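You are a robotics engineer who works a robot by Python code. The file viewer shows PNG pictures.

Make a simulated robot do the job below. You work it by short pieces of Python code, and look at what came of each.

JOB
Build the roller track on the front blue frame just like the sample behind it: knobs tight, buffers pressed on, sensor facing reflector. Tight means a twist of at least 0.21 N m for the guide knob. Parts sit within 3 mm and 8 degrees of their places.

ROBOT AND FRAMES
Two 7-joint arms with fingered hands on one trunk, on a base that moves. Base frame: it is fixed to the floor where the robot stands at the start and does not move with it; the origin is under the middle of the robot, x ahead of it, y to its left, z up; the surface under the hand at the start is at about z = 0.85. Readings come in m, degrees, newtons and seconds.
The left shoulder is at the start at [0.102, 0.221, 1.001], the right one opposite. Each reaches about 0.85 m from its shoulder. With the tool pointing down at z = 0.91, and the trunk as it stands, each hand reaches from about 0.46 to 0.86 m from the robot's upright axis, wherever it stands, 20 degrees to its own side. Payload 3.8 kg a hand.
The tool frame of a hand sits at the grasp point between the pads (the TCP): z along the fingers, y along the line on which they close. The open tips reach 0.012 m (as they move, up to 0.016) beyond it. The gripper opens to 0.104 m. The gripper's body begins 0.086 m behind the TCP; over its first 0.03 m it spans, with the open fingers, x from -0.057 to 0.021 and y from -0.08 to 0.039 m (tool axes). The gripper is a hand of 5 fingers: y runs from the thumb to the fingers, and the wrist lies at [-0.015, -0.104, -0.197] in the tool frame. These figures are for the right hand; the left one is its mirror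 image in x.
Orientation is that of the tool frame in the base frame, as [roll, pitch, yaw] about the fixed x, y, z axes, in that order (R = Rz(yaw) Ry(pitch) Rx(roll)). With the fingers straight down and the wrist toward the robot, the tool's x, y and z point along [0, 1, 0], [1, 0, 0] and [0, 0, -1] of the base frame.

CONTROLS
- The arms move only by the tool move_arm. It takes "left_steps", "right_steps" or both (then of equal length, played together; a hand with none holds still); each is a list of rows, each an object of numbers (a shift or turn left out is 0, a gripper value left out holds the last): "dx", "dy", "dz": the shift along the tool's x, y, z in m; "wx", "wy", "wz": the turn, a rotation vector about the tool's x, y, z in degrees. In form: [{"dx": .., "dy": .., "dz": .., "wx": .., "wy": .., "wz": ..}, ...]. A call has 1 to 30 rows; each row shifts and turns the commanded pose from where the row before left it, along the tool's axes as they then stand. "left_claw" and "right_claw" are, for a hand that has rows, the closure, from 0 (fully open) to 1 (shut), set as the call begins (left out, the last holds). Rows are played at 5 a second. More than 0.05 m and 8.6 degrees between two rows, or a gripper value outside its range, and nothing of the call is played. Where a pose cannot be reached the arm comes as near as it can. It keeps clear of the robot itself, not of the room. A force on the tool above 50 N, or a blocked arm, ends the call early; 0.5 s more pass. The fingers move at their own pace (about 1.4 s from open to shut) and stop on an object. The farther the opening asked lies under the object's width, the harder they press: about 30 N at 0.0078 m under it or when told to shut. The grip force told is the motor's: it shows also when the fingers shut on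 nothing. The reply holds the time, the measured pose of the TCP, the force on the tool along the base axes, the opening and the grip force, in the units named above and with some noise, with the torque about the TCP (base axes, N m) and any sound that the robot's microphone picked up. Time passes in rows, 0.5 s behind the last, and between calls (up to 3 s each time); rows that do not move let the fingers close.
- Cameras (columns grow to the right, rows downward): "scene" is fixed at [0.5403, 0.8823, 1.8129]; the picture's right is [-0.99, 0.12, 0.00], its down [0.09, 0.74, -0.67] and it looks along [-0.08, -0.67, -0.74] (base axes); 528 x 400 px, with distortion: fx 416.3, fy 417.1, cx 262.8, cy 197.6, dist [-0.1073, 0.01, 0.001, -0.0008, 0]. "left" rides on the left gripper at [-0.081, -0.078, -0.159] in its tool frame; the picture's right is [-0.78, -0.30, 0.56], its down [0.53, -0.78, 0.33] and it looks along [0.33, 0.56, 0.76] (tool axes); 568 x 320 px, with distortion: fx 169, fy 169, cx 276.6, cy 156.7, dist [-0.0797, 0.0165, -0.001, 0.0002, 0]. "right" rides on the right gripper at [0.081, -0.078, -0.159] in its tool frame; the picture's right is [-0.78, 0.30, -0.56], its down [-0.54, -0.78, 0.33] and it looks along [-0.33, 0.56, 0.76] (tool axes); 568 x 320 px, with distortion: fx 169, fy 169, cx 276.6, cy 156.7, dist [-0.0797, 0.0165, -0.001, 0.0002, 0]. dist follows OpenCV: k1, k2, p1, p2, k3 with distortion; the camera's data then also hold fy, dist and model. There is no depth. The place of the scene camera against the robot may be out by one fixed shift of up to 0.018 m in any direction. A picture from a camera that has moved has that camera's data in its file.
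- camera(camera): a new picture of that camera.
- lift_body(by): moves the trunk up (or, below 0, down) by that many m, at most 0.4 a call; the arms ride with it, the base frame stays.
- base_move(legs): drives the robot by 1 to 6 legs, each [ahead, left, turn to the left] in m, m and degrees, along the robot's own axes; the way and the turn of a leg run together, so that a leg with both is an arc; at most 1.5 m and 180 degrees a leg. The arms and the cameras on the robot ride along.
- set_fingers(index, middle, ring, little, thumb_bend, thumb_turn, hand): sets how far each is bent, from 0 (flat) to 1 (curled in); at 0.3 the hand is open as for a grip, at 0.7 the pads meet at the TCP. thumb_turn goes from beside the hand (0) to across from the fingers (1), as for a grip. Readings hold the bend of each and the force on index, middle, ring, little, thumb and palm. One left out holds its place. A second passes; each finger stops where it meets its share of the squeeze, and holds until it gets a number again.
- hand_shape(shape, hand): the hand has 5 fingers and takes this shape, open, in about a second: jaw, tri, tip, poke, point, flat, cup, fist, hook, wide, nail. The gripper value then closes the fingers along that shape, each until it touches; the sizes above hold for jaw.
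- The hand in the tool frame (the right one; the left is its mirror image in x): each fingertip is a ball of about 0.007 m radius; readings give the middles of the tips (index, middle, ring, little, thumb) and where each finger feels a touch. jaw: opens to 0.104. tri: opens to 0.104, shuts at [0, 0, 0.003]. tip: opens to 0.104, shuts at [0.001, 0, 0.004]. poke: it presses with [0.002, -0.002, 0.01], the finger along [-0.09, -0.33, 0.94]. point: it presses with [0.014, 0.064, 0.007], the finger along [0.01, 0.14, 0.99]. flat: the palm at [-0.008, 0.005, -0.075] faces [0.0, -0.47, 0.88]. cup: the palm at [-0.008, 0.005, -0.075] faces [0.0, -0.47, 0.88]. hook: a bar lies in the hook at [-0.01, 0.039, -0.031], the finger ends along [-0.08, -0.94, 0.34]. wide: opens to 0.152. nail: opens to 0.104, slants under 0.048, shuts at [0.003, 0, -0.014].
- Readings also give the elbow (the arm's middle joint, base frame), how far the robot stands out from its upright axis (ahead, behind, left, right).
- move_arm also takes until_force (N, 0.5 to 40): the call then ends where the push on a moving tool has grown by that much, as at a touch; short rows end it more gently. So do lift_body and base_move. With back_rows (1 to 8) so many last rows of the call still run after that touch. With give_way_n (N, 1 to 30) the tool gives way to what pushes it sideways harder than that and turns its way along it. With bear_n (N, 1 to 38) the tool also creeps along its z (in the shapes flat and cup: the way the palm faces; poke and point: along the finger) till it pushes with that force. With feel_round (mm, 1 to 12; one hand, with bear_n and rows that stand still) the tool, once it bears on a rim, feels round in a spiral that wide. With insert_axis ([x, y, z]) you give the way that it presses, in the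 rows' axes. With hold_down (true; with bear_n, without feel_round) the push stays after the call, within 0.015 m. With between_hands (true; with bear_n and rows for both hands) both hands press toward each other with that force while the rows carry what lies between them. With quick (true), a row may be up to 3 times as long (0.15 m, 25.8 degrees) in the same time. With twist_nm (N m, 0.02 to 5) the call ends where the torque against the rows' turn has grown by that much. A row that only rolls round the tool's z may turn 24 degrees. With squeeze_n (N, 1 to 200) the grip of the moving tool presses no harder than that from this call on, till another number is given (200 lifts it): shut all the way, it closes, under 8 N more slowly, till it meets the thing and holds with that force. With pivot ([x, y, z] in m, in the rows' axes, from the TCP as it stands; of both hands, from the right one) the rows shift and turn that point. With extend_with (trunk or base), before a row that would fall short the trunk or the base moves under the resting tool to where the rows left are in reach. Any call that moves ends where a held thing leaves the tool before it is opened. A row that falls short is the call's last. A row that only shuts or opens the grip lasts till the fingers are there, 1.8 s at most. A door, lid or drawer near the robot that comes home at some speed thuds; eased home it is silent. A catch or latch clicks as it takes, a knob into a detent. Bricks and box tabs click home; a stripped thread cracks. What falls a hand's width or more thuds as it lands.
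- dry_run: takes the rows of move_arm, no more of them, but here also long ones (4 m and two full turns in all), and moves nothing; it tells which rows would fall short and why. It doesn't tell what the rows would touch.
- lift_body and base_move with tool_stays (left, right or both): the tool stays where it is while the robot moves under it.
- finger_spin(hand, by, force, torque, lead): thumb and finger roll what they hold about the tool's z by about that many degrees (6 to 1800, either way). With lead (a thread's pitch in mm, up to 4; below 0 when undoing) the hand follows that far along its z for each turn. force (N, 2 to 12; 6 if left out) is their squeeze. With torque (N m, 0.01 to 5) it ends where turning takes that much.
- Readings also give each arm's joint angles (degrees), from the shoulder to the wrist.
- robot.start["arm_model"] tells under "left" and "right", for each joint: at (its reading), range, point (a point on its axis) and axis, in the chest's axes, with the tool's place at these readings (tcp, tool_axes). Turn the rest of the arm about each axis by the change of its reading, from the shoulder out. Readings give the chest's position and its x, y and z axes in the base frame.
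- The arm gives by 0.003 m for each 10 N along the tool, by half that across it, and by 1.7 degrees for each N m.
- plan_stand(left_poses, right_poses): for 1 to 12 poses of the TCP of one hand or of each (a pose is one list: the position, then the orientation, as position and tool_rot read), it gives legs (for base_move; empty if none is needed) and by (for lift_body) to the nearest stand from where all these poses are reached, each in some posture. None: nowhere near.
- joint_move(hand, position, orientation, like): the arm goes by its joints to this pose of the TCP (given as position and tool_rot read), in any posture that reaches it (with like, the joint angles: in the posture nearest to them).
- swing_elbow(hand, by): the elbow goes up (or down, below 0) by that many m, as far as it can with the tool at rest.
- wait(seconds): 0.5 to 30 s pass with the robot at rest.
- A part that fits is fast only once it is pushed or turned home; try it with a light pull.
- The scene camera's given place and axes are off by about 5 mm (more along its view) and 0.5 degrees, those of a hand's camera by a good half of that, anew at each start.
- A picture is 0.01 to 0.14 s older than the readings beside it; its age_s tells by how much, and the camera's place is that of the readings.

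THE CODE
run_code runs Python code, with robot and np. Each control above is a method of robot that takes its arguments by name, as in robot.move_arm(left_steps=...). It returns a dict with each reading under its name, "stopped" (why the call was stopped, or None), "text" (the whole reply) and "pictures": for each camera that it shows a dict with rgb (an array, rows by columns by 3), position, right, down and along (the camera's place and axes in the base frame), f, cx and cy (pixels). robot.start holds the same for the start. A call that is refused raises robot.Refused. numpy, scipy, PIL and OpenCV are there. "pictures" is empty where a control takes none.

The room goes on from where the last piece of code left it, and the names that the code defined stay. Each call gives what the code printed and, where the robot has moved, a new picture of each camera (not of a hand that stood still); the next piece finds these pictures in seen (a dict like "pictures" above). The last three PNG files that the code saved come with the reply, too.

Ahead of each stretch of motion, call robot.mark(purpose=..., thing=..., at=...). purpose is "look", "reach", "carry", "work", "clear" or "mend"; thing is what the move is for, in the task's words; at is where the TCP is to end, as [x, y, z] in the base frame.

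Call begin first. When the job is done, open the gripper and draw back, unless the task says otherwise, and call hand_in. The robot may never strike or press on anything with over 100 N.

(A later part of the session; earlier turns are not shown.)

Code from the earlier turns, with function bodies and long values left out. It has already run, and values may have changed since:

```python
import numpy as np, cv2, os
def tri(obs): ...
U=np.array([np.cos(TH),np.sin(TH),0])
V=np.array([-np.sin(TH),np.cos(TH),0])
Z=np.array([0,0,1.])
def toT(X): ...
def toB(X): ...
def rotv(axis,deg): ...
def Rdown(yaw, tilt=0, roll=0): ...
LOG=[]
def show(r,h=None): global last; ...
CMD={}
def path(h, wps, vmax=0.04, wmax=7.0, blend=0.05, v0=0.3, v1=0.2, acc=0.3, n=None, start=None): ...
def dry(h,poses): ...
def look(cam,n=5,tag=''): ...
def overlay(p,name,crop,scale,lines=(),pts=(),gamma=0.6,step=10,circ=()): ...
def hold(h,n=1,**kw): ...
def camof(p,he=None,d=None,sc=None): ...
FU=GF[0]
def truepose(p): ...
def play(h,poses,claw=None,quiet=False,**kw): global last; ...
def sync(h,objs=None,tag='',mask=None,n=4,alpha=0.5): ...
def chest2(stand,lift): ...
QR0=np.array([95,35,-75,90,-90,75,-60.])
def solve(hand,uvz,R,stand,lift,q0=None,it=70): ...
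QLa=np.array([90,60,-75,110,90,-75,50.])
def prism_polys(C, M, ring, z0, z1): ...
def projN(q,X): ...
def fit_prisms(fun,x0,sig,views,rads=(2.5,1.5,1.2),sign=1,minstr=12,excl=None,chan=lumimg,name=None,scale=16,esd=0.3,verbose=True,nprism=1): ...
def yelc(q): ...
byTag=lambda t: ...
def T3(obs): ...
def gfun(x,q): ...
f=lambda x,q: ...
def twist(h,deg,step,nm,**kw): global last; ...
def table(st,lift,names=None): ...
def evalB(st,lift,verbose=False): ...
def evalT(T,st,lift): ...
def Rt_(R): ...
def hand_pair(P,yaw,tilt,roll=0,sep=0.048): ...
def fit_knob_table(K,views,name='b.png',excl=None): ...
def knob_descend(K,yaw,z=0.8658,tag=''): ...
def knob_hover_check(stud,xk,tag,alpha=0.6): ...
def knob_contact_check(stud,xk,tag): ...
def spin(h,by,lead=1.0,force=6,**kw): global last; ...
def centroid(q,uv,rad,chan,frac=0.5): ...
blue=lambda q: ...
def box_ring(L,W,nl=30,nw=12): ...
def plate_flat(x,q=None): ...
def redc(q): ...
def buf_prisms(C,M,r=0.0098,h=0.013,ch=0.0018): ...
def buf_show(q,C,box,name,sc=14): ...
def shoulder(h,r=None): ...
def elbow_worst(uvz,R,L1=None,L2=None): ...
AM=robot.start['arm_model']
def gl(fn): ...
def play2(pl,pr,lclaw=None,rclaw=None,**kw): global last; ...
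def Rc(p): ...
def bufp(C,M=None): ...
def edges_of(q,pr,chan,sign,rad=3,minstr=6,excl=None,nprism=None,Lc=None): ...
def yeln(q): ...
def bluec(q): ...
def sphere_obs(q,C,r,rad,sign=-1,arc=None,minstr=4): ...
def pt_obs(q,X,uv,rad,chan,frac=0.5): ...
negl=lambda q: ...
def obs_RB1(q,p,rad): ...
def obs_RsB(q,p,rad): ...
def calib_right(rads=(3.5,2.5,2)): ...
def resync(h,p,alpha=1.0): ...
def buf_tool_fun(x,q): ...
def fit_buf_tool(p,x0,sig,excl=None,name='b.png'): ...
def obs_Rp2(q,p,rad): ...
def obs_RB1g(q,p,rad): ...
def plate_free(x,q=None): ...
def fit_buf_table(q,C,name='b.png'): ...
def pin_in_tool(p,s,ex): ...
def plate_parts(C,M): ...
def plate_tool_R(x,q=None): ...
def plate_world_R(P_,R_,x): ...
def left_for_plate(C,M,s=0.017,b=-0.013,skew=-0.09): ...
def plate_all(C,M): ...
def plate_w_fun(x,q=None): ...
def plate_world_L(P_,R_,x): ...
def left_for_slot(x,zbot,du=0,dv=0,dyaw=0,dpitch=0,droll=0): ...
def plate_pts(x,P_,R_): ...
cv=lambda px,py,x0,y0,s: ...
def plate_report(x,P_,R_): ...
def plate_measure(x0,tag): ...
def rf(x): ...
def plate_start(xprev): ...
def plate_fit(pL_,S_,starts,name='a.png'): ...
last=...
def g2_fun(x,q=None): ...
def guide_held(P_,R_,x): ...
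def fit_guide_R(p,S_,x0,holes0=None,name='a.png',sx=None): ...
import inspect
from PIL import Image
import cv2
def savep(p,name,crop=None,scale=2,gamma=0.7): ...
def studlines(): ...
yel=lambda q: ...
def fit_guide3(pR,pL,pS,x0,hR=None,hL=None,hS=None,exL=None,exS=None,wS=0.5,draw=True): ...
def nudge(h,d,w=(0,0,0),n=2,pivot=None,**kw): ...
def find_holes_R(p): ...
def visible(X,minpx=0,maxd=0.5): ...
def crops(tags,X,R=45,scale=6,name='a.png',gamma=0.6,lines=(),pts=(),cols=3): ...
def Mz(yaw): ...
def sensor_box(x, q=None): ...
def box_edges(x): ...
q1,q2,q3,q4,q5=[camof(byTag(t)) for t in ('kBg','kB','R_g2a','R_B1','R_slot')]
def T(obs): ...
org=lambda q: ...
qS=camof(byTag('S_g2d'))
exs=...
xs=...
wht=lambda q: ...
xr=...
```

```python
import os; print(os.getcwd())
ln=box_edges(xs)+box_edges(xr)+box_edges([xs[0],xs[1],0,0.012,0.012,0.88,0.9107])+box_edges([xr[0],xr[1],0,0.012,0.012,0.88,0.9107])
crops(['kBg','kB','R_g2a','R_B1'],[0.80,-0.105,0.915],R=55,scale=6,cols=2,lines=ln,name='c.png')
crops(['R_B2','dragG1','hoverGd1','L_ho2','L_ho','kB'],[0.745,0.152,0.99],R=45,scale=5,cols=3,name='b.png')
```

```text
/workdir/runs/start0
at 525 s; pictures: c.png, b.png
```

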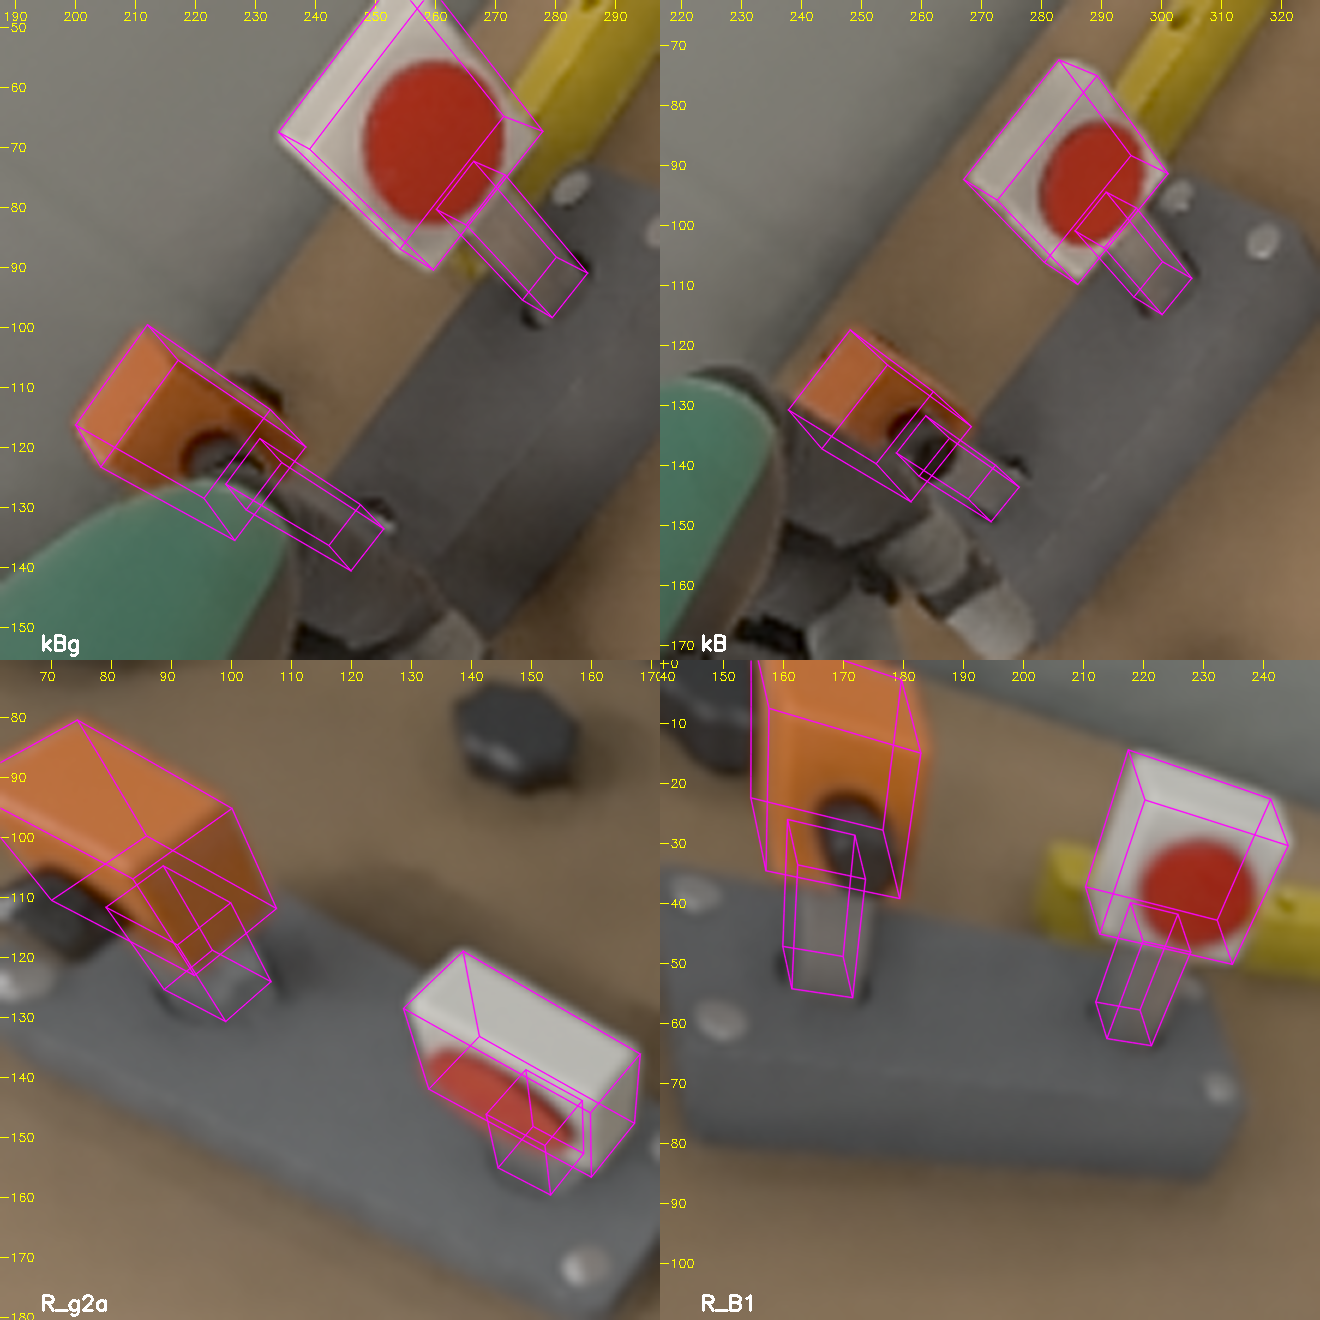

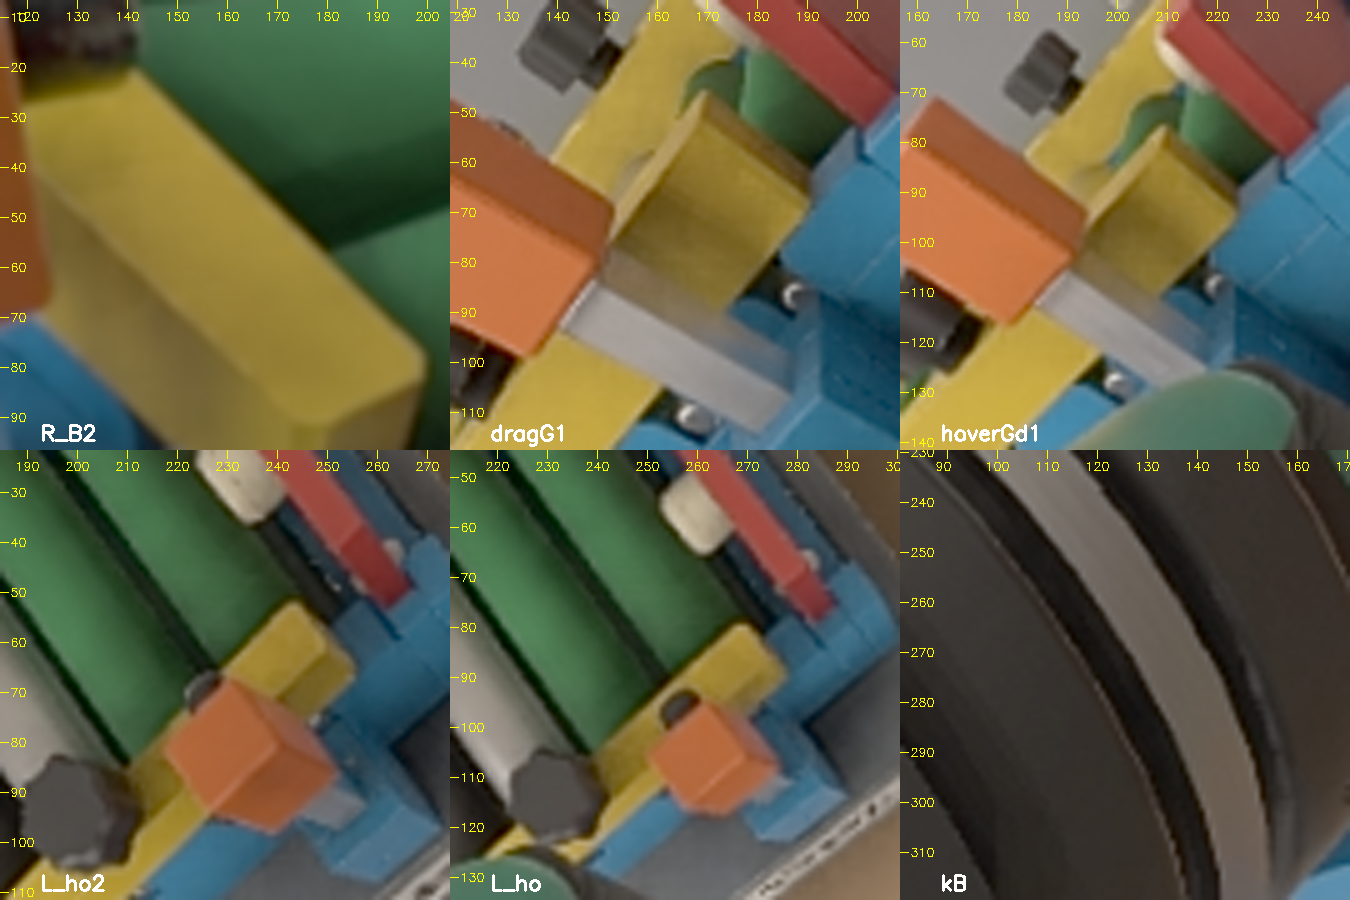

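```python
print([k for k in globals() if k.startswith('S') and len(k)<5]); print(FU, globals().get('SU'))
qa,qb,qc,qd=[camof(byTag(t)) for t in ('hoverGd1','L_ho2','L_ho','dragG1')]
print('sample sensor bottom near -v corner'); T([(qa,(192,103.5)),(qb,(251.5,63.5)),(qc,(276,107.5)),(qd,(147.5,80))])
print('sample sensor top near -v corner'); T([(qa,(160,80)),(qb,(238.5,58)),(qc,(264.5,105))][0:3])
```

```text
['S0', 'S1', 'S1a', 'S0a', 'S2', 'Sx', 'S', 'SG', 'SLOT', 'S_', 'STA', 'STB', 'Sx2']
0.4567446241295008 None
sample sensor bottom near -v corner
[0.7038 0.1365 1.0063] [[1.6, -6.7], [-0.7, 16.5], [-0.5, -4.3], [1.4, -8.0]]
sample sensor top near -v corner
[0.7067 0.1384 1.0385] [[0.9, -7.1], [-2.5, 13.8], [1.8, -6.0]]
at 525 s; pictures: none, as the robot has not moved
```

```python
print('bottom near -v corner'); T([(qa,(192,103.5)),(qc,(276,107.5)),(qd,(147.5,80))])
qe=camof(byTag('R_g2d')); qf=camof(byTag('R_ho'))
xss=fit_prisms(sensor_box,[0.7165,0.152,0,0.019,0.0236,1.005,1.036],[.006,.004,.03,.0005,.0005,.006,.006],[qa,qb,qc,qe,qS],rads=(5,3,2,1.5),sign=-1,chan=org,name='a.png',minstr=10)
ln=box_edges(xss)+box_edges([xss[0],xss[1],0,0.012,0.012,0.9705,xss[5]])
crops(['dragG1','hoverGd1','L_ho2','L_ho','R_g2d','S_g2d'],[0.7165,0.152,1.0],R=45,scale=5,cols=3,name='b.png',lines=ln)
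```

```text
bottom near -v corner
[0.6985 0.1402 1.0046] [[-0.0, -0.4], [-0.1, 0.2], [0.3, 0.2]]
 n 170 rms px 0.5 x [ 0.7063  0.1511 -0.0141  0.0182  0.0224  1.0049  1.0384] sd [0.0001 0.0001 0.0148 0.0004 0.0004 0.0002 0.0001] grow 0.16
at 525 s; pictures: b.png
```

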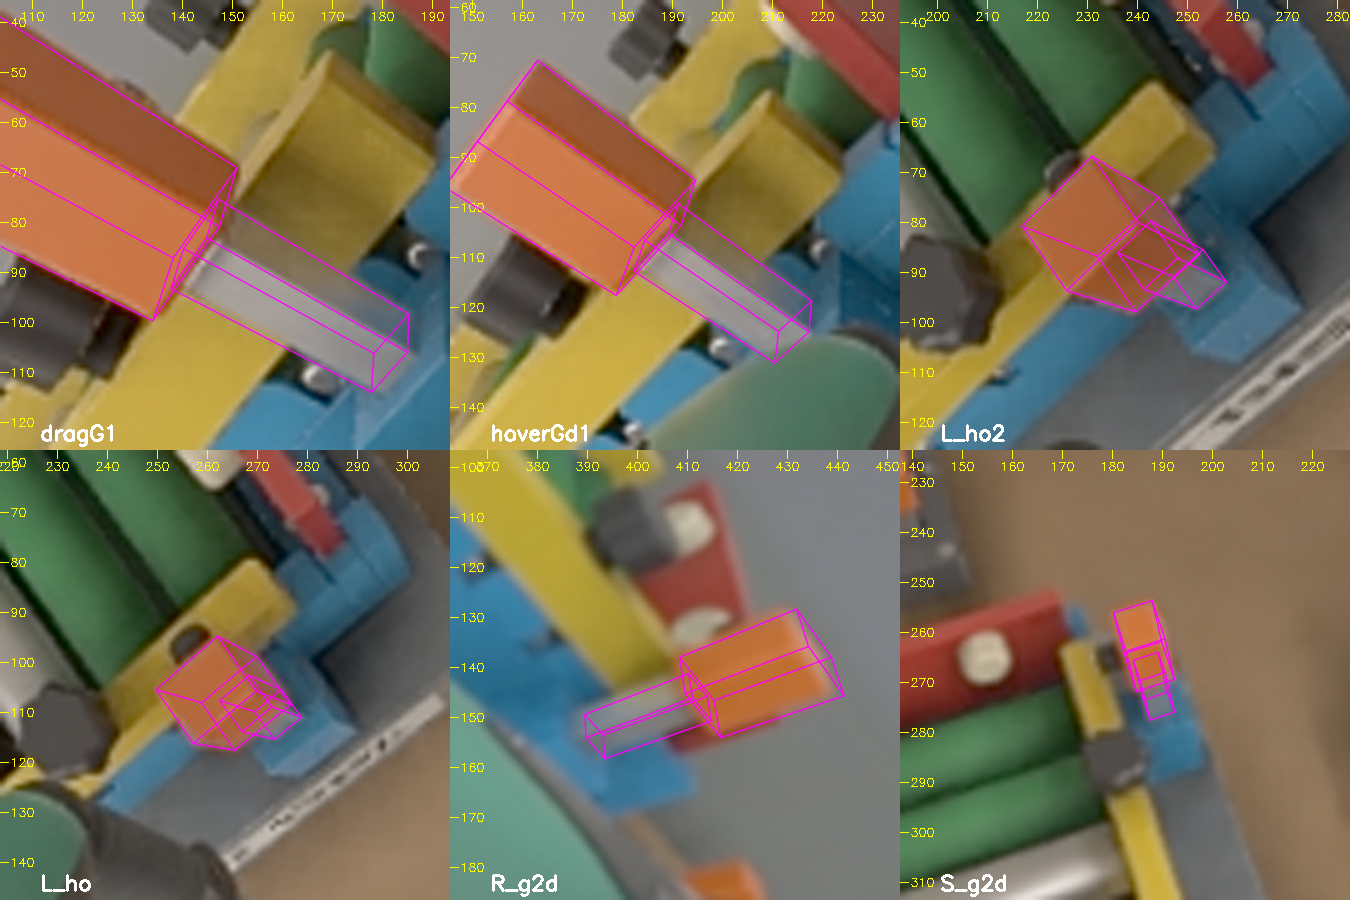

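```python
st=(0.0728,-0.019,15.2)
print(toT(chest2(st,0.01)[0]), toT(last['chest position']) if 'chest position' in last else None)
rng=np.random.default_rng(0)
def multi(hand,uvz,R,st,lift,n=10,seeds=None):
    lo,hi=np.array(AM[hand]['range']).T; out=[]
    base=np.array(QR0 if hand=='right' else QLa,float)
    for k in range(n):
        q0=base.copy(); 
        if k: q0=np.clip(base+rng.normal(0,1,7)*[25,25,30,15,50,30,0],lo+5,hi-5); q0[6]=rng.uniform(-160,160)
        q,m,e=solve(hand,uvz,R,st,lift,q0,it=60); out.append((m,q,e))
    out.sort(key=lambda t:-t[0]); return out
import time; t0=time.time()
for nm,p in (('pick',[0.8016,-0.073,0.935]),('place',[0.3471,0.1518,0.95])):
    for y in (0,-90,-180,-270):
        o=multi('right',p,Rdown(y),st,0.01,n=8)
        print(nm,y,[(a[0],a[1].tolist(),a[2].tolist()) for a in o[:2]])
print(time.time()-t0)
```

```text
[ 0.1319 -0.003   1.0236] [ 0.129  -0.0004  1.022 ]
pick 0 [(37.9, [125.0, 46.0, -94.0, 84.0, -109.0, 77.0, -125.0], [0.48, -0.33, 1.08]), (37.3, [124.0, 46.0, -93.0, 84.0, -110.0, 78.0, -125.0], [0.48, -0.33, 1.07])]
pick -90 [(2.8, [126.0, 1.0, -126.0, 21.0, -85.0, 112.0, -68.0], [0.5, -0.11, 1.08]), (0.0, [123.0, 3.0, -110.0, 21.0, -102.0, 115.0, -68.0], [0.5, -0.12, 1.08])]
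pick -180 [(-40.1, [122.0, 5.0, -96.0, 4.0, -70.0, 115.0, 21.0], [0.5, -0.13, 1.08]), (-61.0, [130.0, 10.0, -147.0, 24.0, -22.0, 115.0, 22.0], [0.5, -0.17, 1.1])]
pick -270 [(28.4, [120.0, 33.0, -90.0, 40.0, -54.0, 87.0, 114.0], [0.51, -0.27, 1.07]), (27.4, [118.0, 33.0, -86.0, 40.0, -58.0, 88.0, 115.0], [0.51, -0.27, 1.06])]
place 0 [(15.5, [150.0, 1.0, -85.0, 118.0, -78.0, 99.0, -50.0], [0.43, -0.13, 1.21]), (15.5, [150.0, 1.0, -85.0, 118.0, -78.0, 100.0, -50.0], [0.43, -0.13, 1.21])]
place -90 [(0.5, [148.0, -13.0, -97.0, 86.0, -37.0, 115.0, 19.0], [0.41, -0.06, 1.19]), (0.4, [148.0, -13.0, -97.0, 86.0, -38.0, 115.0, 19.0], [0.41, -0.06, 1.19])]
place -180 [(31.9, [134.0, 10.0, -92.0, 97.0, -28.0, 83.0, 98.0], [0.49, -0.16, 1.14]), (29.8, [129.0, 10.0, -88.0, 97.0, -33.0, 85.0, 102.0], [0.5, -0.16, 1.12])]
place -270 [(14.2, [118.0, 26.0, -70.0, 130.0, -88.0, 71.0, -146.0], [0.51, -0.23, 1.07]), (14.2, [115.0, 25.0, -69.0, 130.0, -89.0, 73.0, -146.0], [0.52, -0.23, 1.06])]
6.5148022174835205
at 525 s; pictures: none, as the robot has not moved
```

```python
qn=np.array(last['right_joint angles'])
for roll in (-25,-15,0,15,25):
    R1=Rdown(-90,0,roll); R2=Rdown(90,0,roll)
    a=solve('right',[0.8016,-0.073,0.933],R1,st,0.008,[126,1,-126,21,-85,112,-68]); a2=solve('right',[0.8016,-0.073,0.99],R1,st,0.008,a[0])
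    b=solve('right',[0.3471,0.1518,0.947],R2,st,0.008,[118,26,-70,130,-88,71,-146]); b2=solve('right',[0.3471,0.1518,0.99],R2,st,0.008,b[0])
    print(roll,'wrist off',toT(R1@[-0.015,-0.104,-0.197]).round(3),'\n  pick',a,a2[1],'\n  place',b,b2[1])
for r_ in LOG:
    if r_.get('left_shape')=='tip' and r_['left_grip_width']>0.02: print(r_['clock'],r_['left_grip_width'],r_['left_fingertips']); break
for r_ in LOG[::-1]:
    if r_.get('right_shape')=='tip': print(r_['clock'],r_['right_grip_width'],r_['right_fingertips']); break
for r_ in LOG[::-1]:
    if r_.get('left_shape')=='tip' and r_['left_grasp_force']>5: print(r_['clock'],r_['left_grip_width'],r_['left_fingertips'],r_['left_bend']); break
```

```text
-25 wrist off [0.07  0.104 0.185] 
  pick (array([ 128.,    1., -137.,   22.,  -67.,  114.,  -81.]), -47.3, array([ 0.5 , -0.12,  1.09])) -48.5 
  place (array([ 136.,   19.,  -79.,  137., -100.,   74., -136.]), 7.4, array([ 0.49, -0.21,  1.15])) 11.8
-15 wrist off [0.036 0.104 0.194] 
  pick (array([ 127.,    1., -132.,   21.,  -74.,  114.,  -76.]), -29.6, array([ 0.5 , -0.12,  1.09])) -37.0 
  place (array([ 130.,   23.,  -76.,  134.,  -95.,   71., -140.]), 9.9, array([ 0.5 , -0.22,  1.12])) 14.4
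0 wrist off [-0.015  0.104  0.197] 
  pick (array([ 124.,    3., -111.,   22., -100.,  115.,  -67.]), 0.0, array([ 0.5 , -0.12,  1.08])) -9.5 
  place (array([ 119.,   26.,  -71.,  130.,  -88.,   70., -145.]), 14.0, array([ 0.51, -0.24,  1.07])) 18.5
15 wrist off [-0.065  0.104  0.186] 
  pick (array([ 131.,   18., -114.,   57.,  -98.,  108.,  -41.]), 6.9, array([ 0.5 , -0.2 ,  1.11])) 3.7 
  place (array([ 105.,   27.,  -64.,  125.,  -82.,   72., -149.]), 18.5, array([ 0.52, -0.24,  1.01])) 22.5
25 wrist off [-0.097  0.104  0.172] 
  pick (array([ 133.,   23., -114.,   70., -104.,  105.,  -29.]), 9.9, array([ 0.5 , -0.23,  1.12])) 7.1 
  place (array([  96.,   26.,  -59.,  122.,  -79.,   74., -151.]), 21.3, array([ 0.52, -0.23,  0.97])) 23.5
186.9 0.099 [[-0.0001, 0.0583, 0.0026], [0.0095, -0.0053, -0.0441], [0.0249, -0.0074, -0.0523], [0.036, -0.0093, -0.0575], [-0.0002, -0.0592, 0.0024]]
447.2 0.041 [[-0.0004, 0.0278, 0.0039], [-0.008, -0.004, -0.0471], [-0.0247, -0.0067, -0.0561], [-0.036, -0.0086, -0.0614], [0.0008, -0.0289, 0.0024]]
401.4 0.02 [[-0.0012, 0.0169, 0.0045], [0.009, -0.0034, -0.0582], [0.0246, -0.0045, -0.066], [0.0373, -0.0054, -0.071], [-0.0001, -0.0194, 0.0038]] [0.62, 1.0, 1.0, 1.0, 0.61, 1.0]
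at 525 s; pictures: none, as the robot has not moved
```

```python
ROLL=20
Rp=Rdown(-90,0,ROLL); Rq=Rdown(90,0,ROLL)
SEN=np.array([xs[0],xs[1],0.0])
pin=np.array([0,-0.0006,0.0036])
def tcp_for(X,R): return toT(toB(X)-R@pin)
hov=tcp_for(SEN+[0,0,0.975],Rp)
P0=toT(CMD['right'][0])
wps=[(P0+[0,0,0.05],None),([0.575,0.12,1.02],Rdown(-5,0,8)),([0.66,-0.04,1.02],Rdown(-45,0,ROLL)),(hov+[-0.02,0,0.03],Rdown(-85,0,ROLL)),(hov,Rp)]
ps=path('right',wps,vmax=0.042,wmax=8,blend=[0.03,0.08,0.06,0.02])
ps=[CMD['right']]*2+ps
print(len(ps)); print(dry('right',ps))
q=qn
for P,R in ps[::2]:
    q,m,e=solve('right',toT(P),R,st,0.008,q,it=30); print(toT(P).round(3),q,m,e)
```

```text
22
every row is in reach
right fingertips at the last pose, as now bent (base frame): [[0.798, 0.131, 0.978], [0.783, 0.126, 0.972], [0.765, 0.125, 0.971], [0.748, 0.12, 0.976], [0.786, 0.154, 0.976]]
[0.544 0.305 0.92 ] [ 132.  -11.  -96.   73. -102.   87.  -86.] 11.8 [ 0.45 -0.06  1.12]
[0.544 0.305 0.932] [ 134.  -11.  -96.   72. -101.   87.  -87.] 11.7 [ 0.45 -0.06  1.13]
[0.549 0.276 0.978] [138.  -6. -94.  76. -97.  90. -88.] 17.4 [ 0.45 -0.08  1.15]
[0.562 0.199 0.999] [141.  10. -93.  92. -96.  92. -82.] 23.1 [ 0.47 -0.16  1.17]
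[0.581 0.122 1.015] [142.  25. -91. 103. -95.  94. -81.] 21.1 [ 0.48 -0.24  1.16]
[0.606 0.061 1.02 ] [143.  33. -93. 109. -97.  98. -70.] 16.7 [ 0.47 -0.28  1.16]
[0.638 0.003 1.02 ] [ 143.   41.  -95.  111. -100.  102.  -61.] 13.0 [ 0.46 -0.32  1.15]
[ 0.678 -0.038  1.018] [ 144.   42.  -99.  106. -102.  105.  -53.] 10.2 [ 0.46 -0.32  1.14]
[ 0.719 -0.057  1.014] [ 144.   36. -105.   94. -101.  107.  -46.] 7.5 [ 0.47 -0.3   1.15]
[ 0.766 -0.07   1.01 ] [ 142.   27. -111.   76.  -99.  109.  -42.] 5.8 [ 0.48 -0.25  1.15]
[ 0.796 -0.074  0.985] [ 137.   20. -113.   62.  -99.  109.  -40.] 5.9 [ 0.49 -0.21  1.14]
at 525 s; pictures: scene
```

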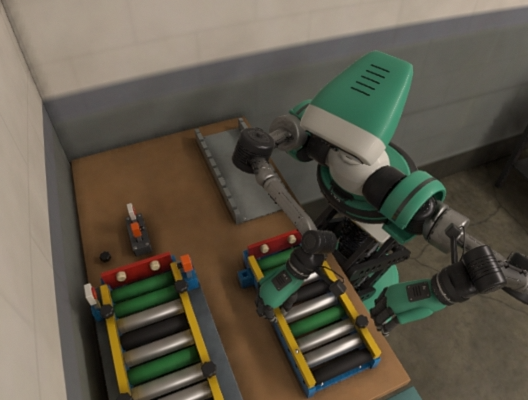

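```python
robot.mark(purpose='clear',thing='guide',at=toB(P0+[0,0,0.05]).tolist())
r=play('right',ps[:2],claw=0.76)
robot.mark(purpose='reach',thing='sensor',at=toB(tcp_for(SEN+[0,0,0.933],Rp)).tolist())
r=play('right',ps[2:])
r=robot.hand_shape(shape='tip',hand='right'); show(r,'right'); print(r['right_fingertips'])
pS1=sync('right',None,'R_sen_h',n=5,alpha=0.0); Sx=look('scene',4,'S_sen'); pL=look('left',4,'L_g2done')
savep(pS1,'a.png'); savep(pL,'b.png')
ln=box_edges(xs)+box_edges(xr)
crops([pS1],[0.80,-0.09,0.92],R=60,scale=8,cols=1,lines=ln,name='c.png')
```

```text
t 526.8 stopped: None
right uvz [0.5413 0.3049 0.92  ] F [ 0.2 -0.3  0.9] T [-0.03  0.01 -0.03] w 0.0238 gf 0.1 ff [0.0, 0.0, 0.0, 0.1, 0.0, 0.0] q [129.5, -10.5, -93.7, 73.4, -105.7, 89.4, -86.9] elb [ 0.454 -0.052  1.113]
 rows 2 err mm [-2.6  0.3 -0.3] deg [-0.13  0.3  -0.09]
left_mean force: [-0.04, -0.2, 0.15] |right_mean force: [0.43, -0.15, 0.13]
t 531.4 stopped: None
right uvz [ 0.7976 -0.0754  0.9794] F [-0.2 -0.5 -0.2] T [-0.01 -0.01 -0.02] w 0.0234 gf 0.1 ff [0.1, 0.0, 0.0, 0.1, 0.0, 0.0] q [138.2, 19.1, -117.9, 60.8, -95.9, 106.7, -39.4] elb [ 0.487 -0.206  1.141]
 rows 20 err mm [-2.8 -1.7  1. ] deg [-0.19 -0.    0.03]
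t 532.3 stopped: None
right uvz [ 0.7979 -0.075   0.9797] F [-0.2  0.1 -0.3] T [-0.01 -0.01  0.  ] w 0.0957 gf 0.0 ff [0.0, 0.0, 0.1, 0.0, 0.1, 0.0] q [138.2, 19.0, -117.8, 60.7, -95.9, 106.8, -39.5] elb [ 0.485 -0.206  1.139]
[[0.0005, 0.0577, 0.0023], [-0.0087, -0.0052, -0.0433], [-0.0246, -0.0073, -0.0529], [-0.0361, -0.0076, -0.0574], [-0.0001, -0.0591, 0.0006]]
 true-cmd mm [-2.6 -2.1  0.6] deg [-0.13  0.    0.12]
at 533 s; pictures: scene, right, a.png, b.png, c.png
```

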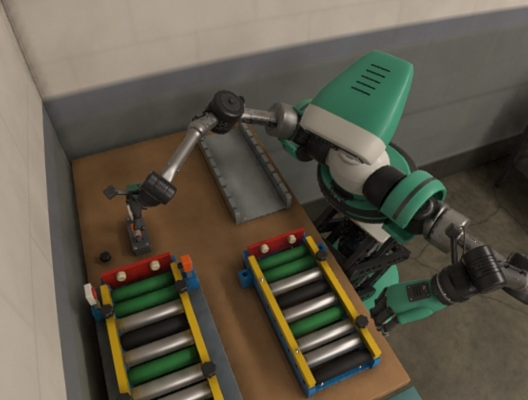

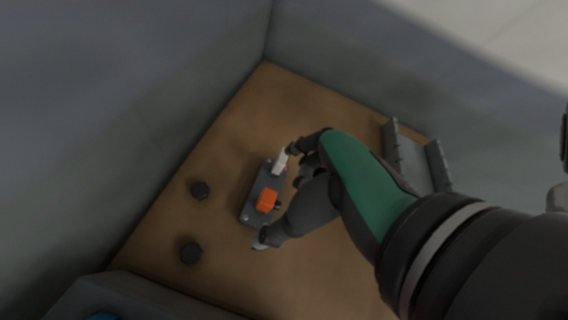

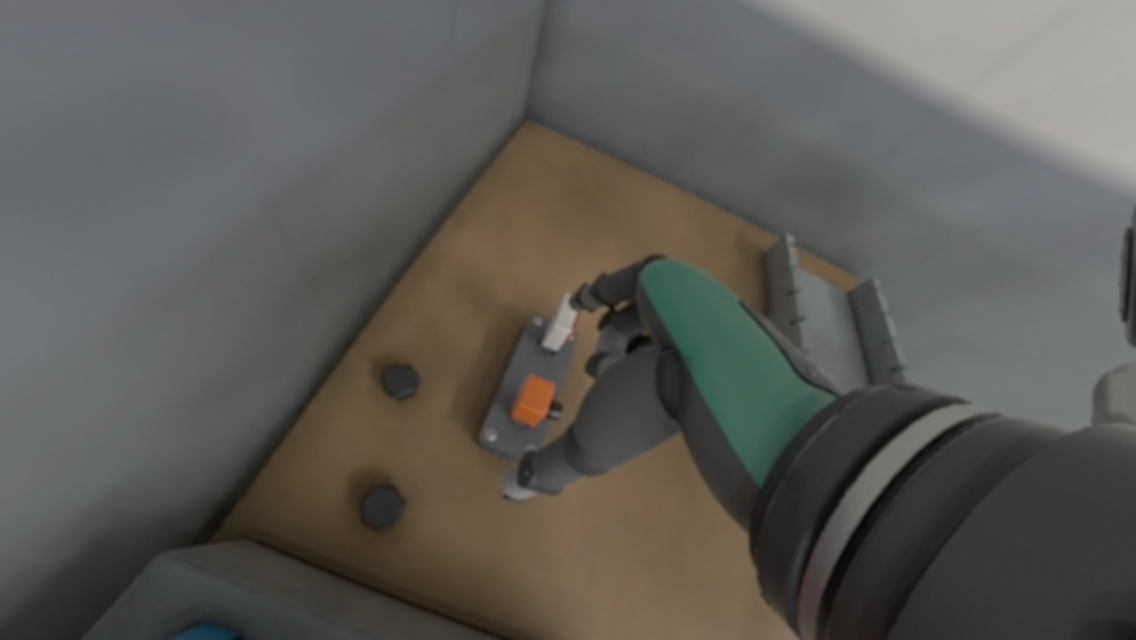

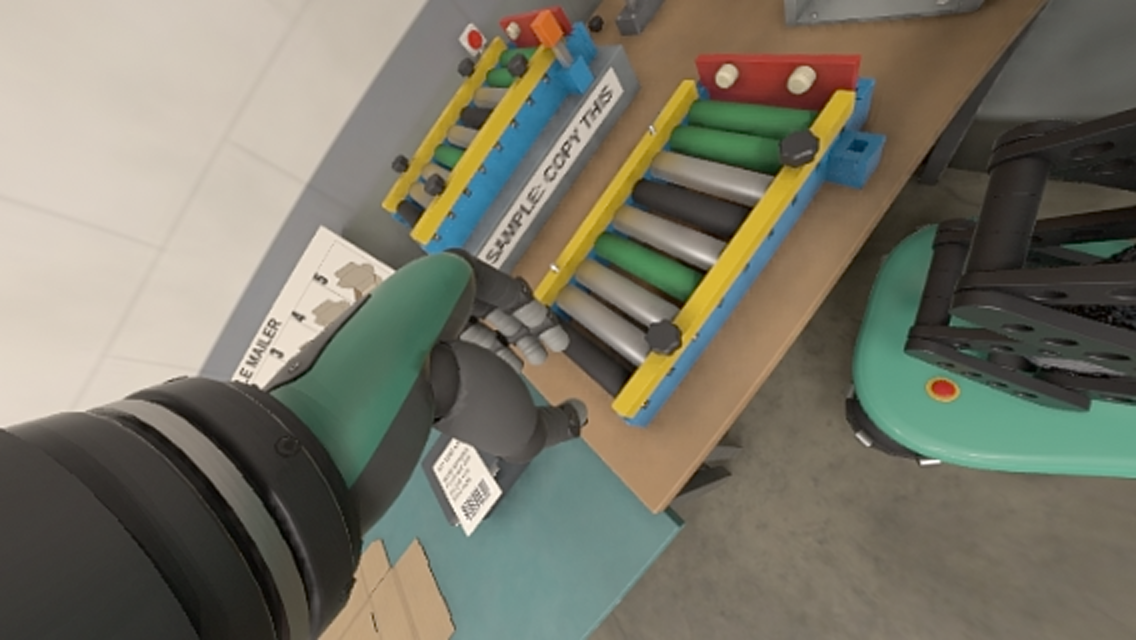

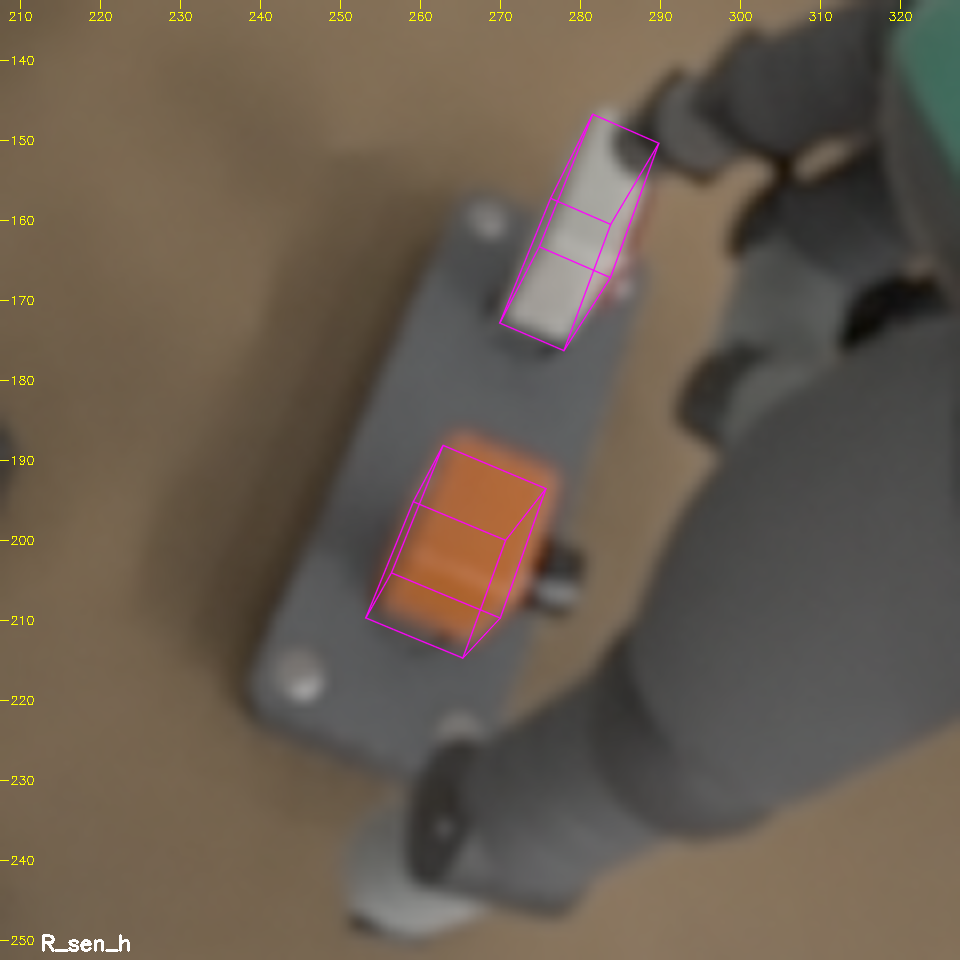

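```python
q6=camof(pS1)
xs2=fit_prisms(sensor_box,[0.8010,-0.0745,0,0.0182,0.0224,0.9107,0.9435],[.003,.003,.05,.0003,.0003,.0006,.0006],[q6],rads=(3,2,1.5),sign=-1,chan=org,excl={0:[[(272,199),(282,199),(282,211),(271,211)]]},name='a.png',minstr=10)
xs3=fit_prisms(sensor_box,[0.8010,-0.0745,0,0.0182,0.0224,0.9107,0.9435],[.003,.003,.05,.0003,.0003,.002,.002],[q6,q3,q4],rads=(3,2,1.5),sign=-1,chan=org,excl={0:[[(272,199),(282,199),(282,211),(271,211)]],1:exs[2],2:exs[3]},minstr=10)
xr2=fit_prisms(sensor_box,[0.8009,-0.1437,0,0.0135,0.0335,0.9109,0.9445],[.003,.003,.06,.001,.0005,.0006,.0006],[q6],rads=(3,2,1.5),sign=-1,chan=wht,minstr=10,excl={0:[[(283,145),(292,145),(292,175),(280,175)]]})
crops([pS1],[0.80,-0.09,0.92],R=60,scale=8,cols=1,lines=box_edges(xs2)+box_edges(xr2),name='c.png')
```

```text
n 34 rms px 0.32 x [ 0.8002 -0.076  -0.0182  0.0182  0.0224  0.9107  0.9436] sd [0.0002 0.0002 0.0261 0.0003 0.0003 0.0006 0.0006] grow 0.1
 n 85 rms px 0.51 x [ 0.8006 -0.0746 -0.0056  0.0182  0.0218  0.9113  0.9455] sd [0.0002 0.0001 0.0164 0.0003 0.0004 0.0005 0.0004] grow 0.05
 n 26 rms px 0.43 x [ 0.8005 -0.1454 -0.0449  0.012   0.0334  0.9109  0.9446] sd [0.0007 0.0006 0.0314 0.0014 0.0005 0.0006 0.0006] grow -0.08
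at 533 s; pictures: a.png, c.png
```

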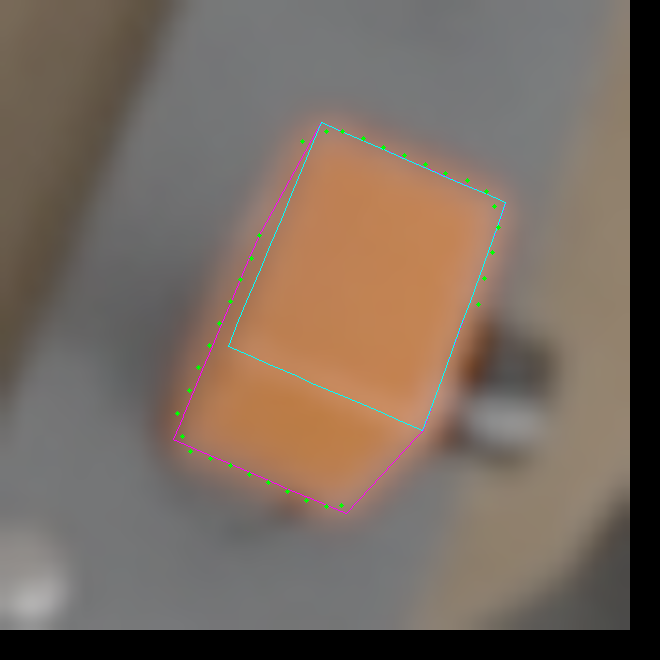

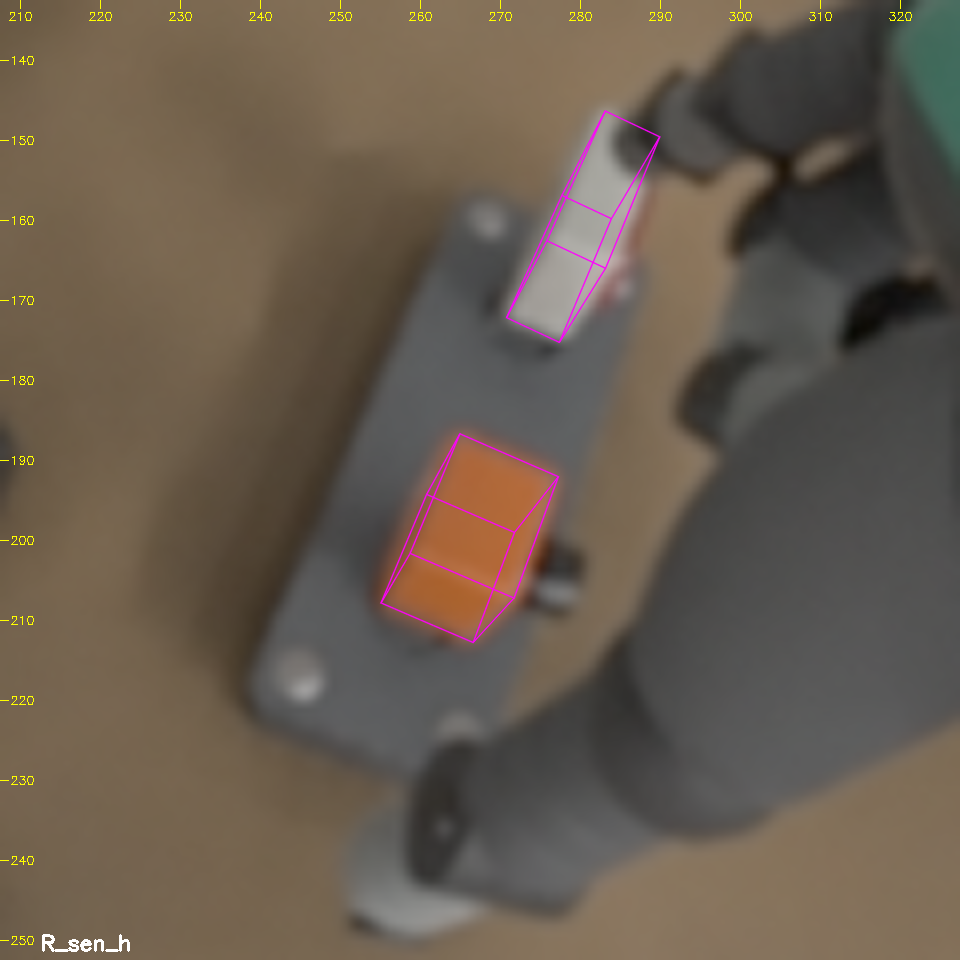

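```python
resync('right',pS1,0.8)
SEN=np.array([0.8003,-0.0755,0.0])
Pg=tcp_for(SEN+[0,0,0.931],Rp)
ps=path('right',[(Pg+[0,0,0.025],Rp),(Pg,Rp)],vmax=0.011,blend=0.01,v0=0.2,v1=0.3,acc=0.25)
r=play('right',ps,claw=0.6,squeeze_n=10)
pS2=sync('right',None,'R_sen_g',n=5,alpha=0.0)
q7=camof(pS2)
crops([pS2],[0.80,-0.08,0.925],R=45,scale=10,cols=1,lines=box_edges(xs2),name='c.png')
print(r['right_fingertips'])
P_,R_=truepose(pS2); print('pinch mid',toT(P_+R_@np.mean([r['right_fingertips'][0],r['right_fingertips'][4]],0)))
```

```text
resync mm [-2.6 -2.1  0.6] deg [-0.13  0.    0.12]
t 534.7 stopped: None
right uvz [ 0.7992 -0.0747  0.9349] F [-0.3 -0.4 -0.3] T [ 0.    0.04 -0.02] w 0.0416 gf 0.1 ff [0.0, 0.0, 0.1, 0.0, 0.1, 0.1] q [134.9, 20.5, -118.6, 64.4, -97.0, 103.9, -35.2] elb [ 0.492 -0.21   1.128]
 rows 8 err mm [0.1 1.4 0.5] deg [-0.19 -0.    0.13]
 true-cmd mm [-0.2  1.3  0.2] deg [-0.18 -0.    0.16]
[[0.0003, 0.0287, 0.0044], [-0.0085, -0.0039, -0.0475], [-0.0244, -0.0072, -0.0548], [-0.0379, -0.0091, -0.0615], [0.0, -0.0296, 0.0035]]
pinch mid [ 0.8003 -0.0744  0.9309]
at 535 s; pictures: scene, right, c.png
```

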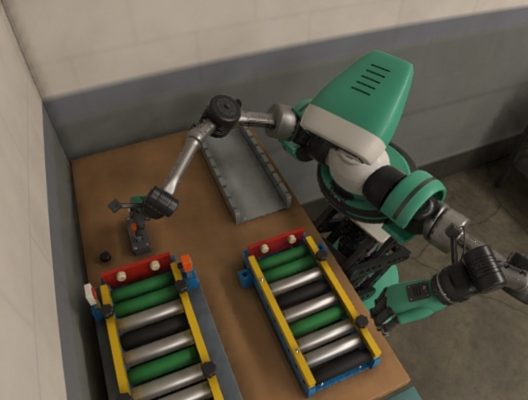

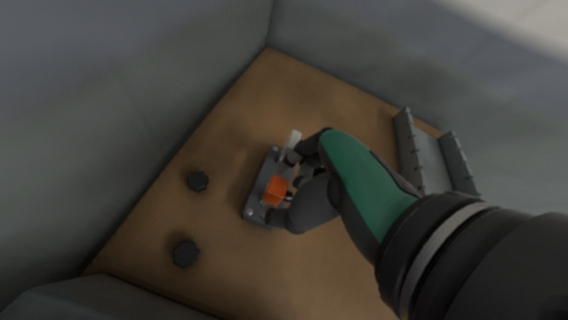

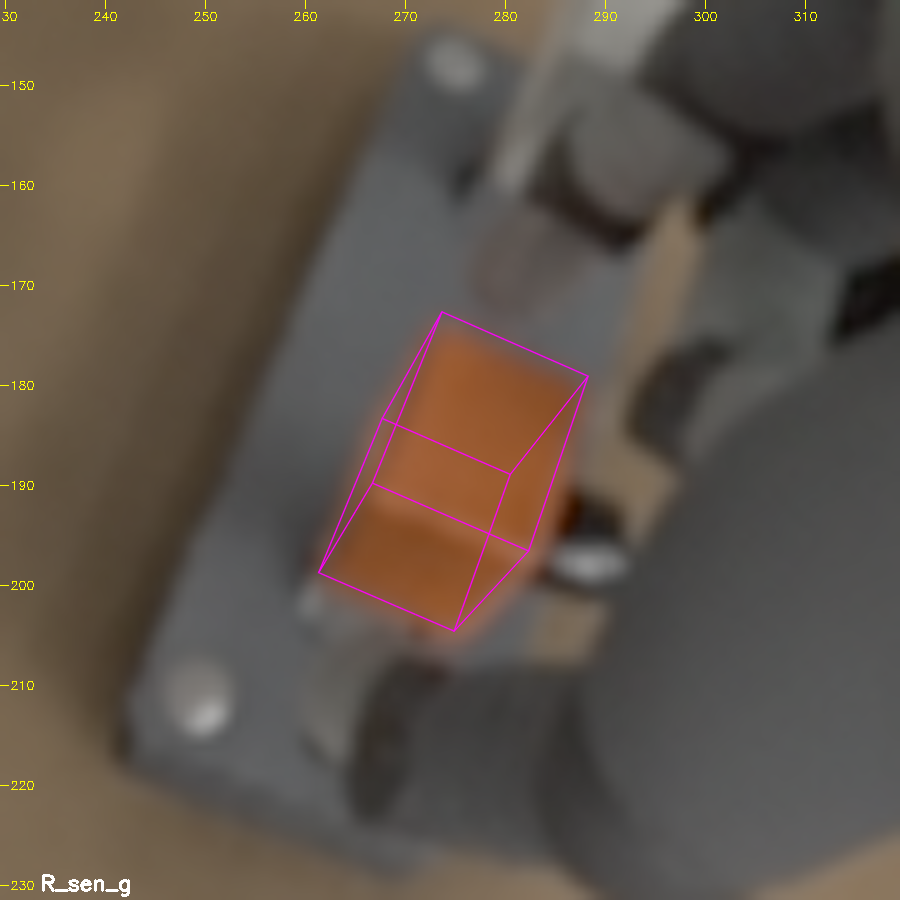

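```python
r=hold('right',3,claw=1.0,squeeze_n=14)
print(r['right_touch'],r['right_fingertips'])
robot.mark(purpose='carry',thing='sensor',at=toB(tcp_for([0.3471,0.1518,0.9455],Rq)).tolist())
if 0.015<r['right_grip_width']<0.026:
    Pc=toT(CMD['right'][0])
    ps=path('right',[(Pc+[0,0,0.045],None)],vmax=0.005,v0=0.4,v1=1.0)
    r=play('right',ps,until_force=6)
    print(r['right_touch'])
pS3=sync('right',None,'R_sen_l',n=5,alpha=0.0); Sx=look('scene',4,'S_senl')
crops([pS3,Sx],[0.80,-0.075,0.95],R=45,scale=8,cols=2,name='c.png')
```

```text
t 536.8 stopped: None
right uvz [ 0.7992 -0.0746  0.9349] F [-0.7 -0.1  0.1] T [0.04 0.02 0.04] w 0.0191 gf 13.8 ff [12.8, 0.0, 0.1, 0.1, 12.8, 0.1] q [134.9, 20.5, -118.6, 64.4, -97.0, 103.9, -35.2] elb [ 0.492 -0.21   1.128]
 rows 3 err mm [0.2 1.5 0.5] deg [-0.19 -0.    0.13]
left_mean force: [-0.16, -0.01, -0.09] |right_mean force: [-0.01, 0.07, 0.08] |right_touch: [[-0.0006, 0.0121, 0.0043], -, -, -, [0.0, -0.0122, 0.0029]]
[[-0.0006, 0.0121, 0.0043], None, None, None, [0.0, -0.0122, 0.0029]] [[0.0002, 0.0158, 0.0047], [-0.0079, -0.0029, -0.0565], [-0.0246, -0.0056, -0.0628], [-0.037, -0.007, -0.0692], [0.0009, -0.0172, 0.003]]
t 539.3 stopped: None
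right uvz [ 0.7975 -0.0756  0.979 ] F [-0.7 -0.8 -1.3] T [-0.01  0.    0.02] w 0.0191 gf 14.0 ff [12.7, 0.1, 0.0, 0.1, 12.8, 0.0] q [137.9, 18.9, -117.3, 60.1, -96.3, 107.2, -39.5] elb [ 0.486 -0.207  1.14 ]
 rows 10 err mm [-1.6  0.5 -0.4] deg [-0.09  0.3  -0.33]
right_touch: [[0.0002, 0.0128, 0.0043], -, -, -, [-0.0002, -0.0118, 0.003]]
[[0.0002, 0.0128, 0.0043], None, None, None, [-0.0002, -0.0118, 0.003]]
 true-cmd mm [-1.4  0.2 -0.6] deg [-0.1   0.18 -0.29]
at 539 s; pictures: scene, right, c.png
```

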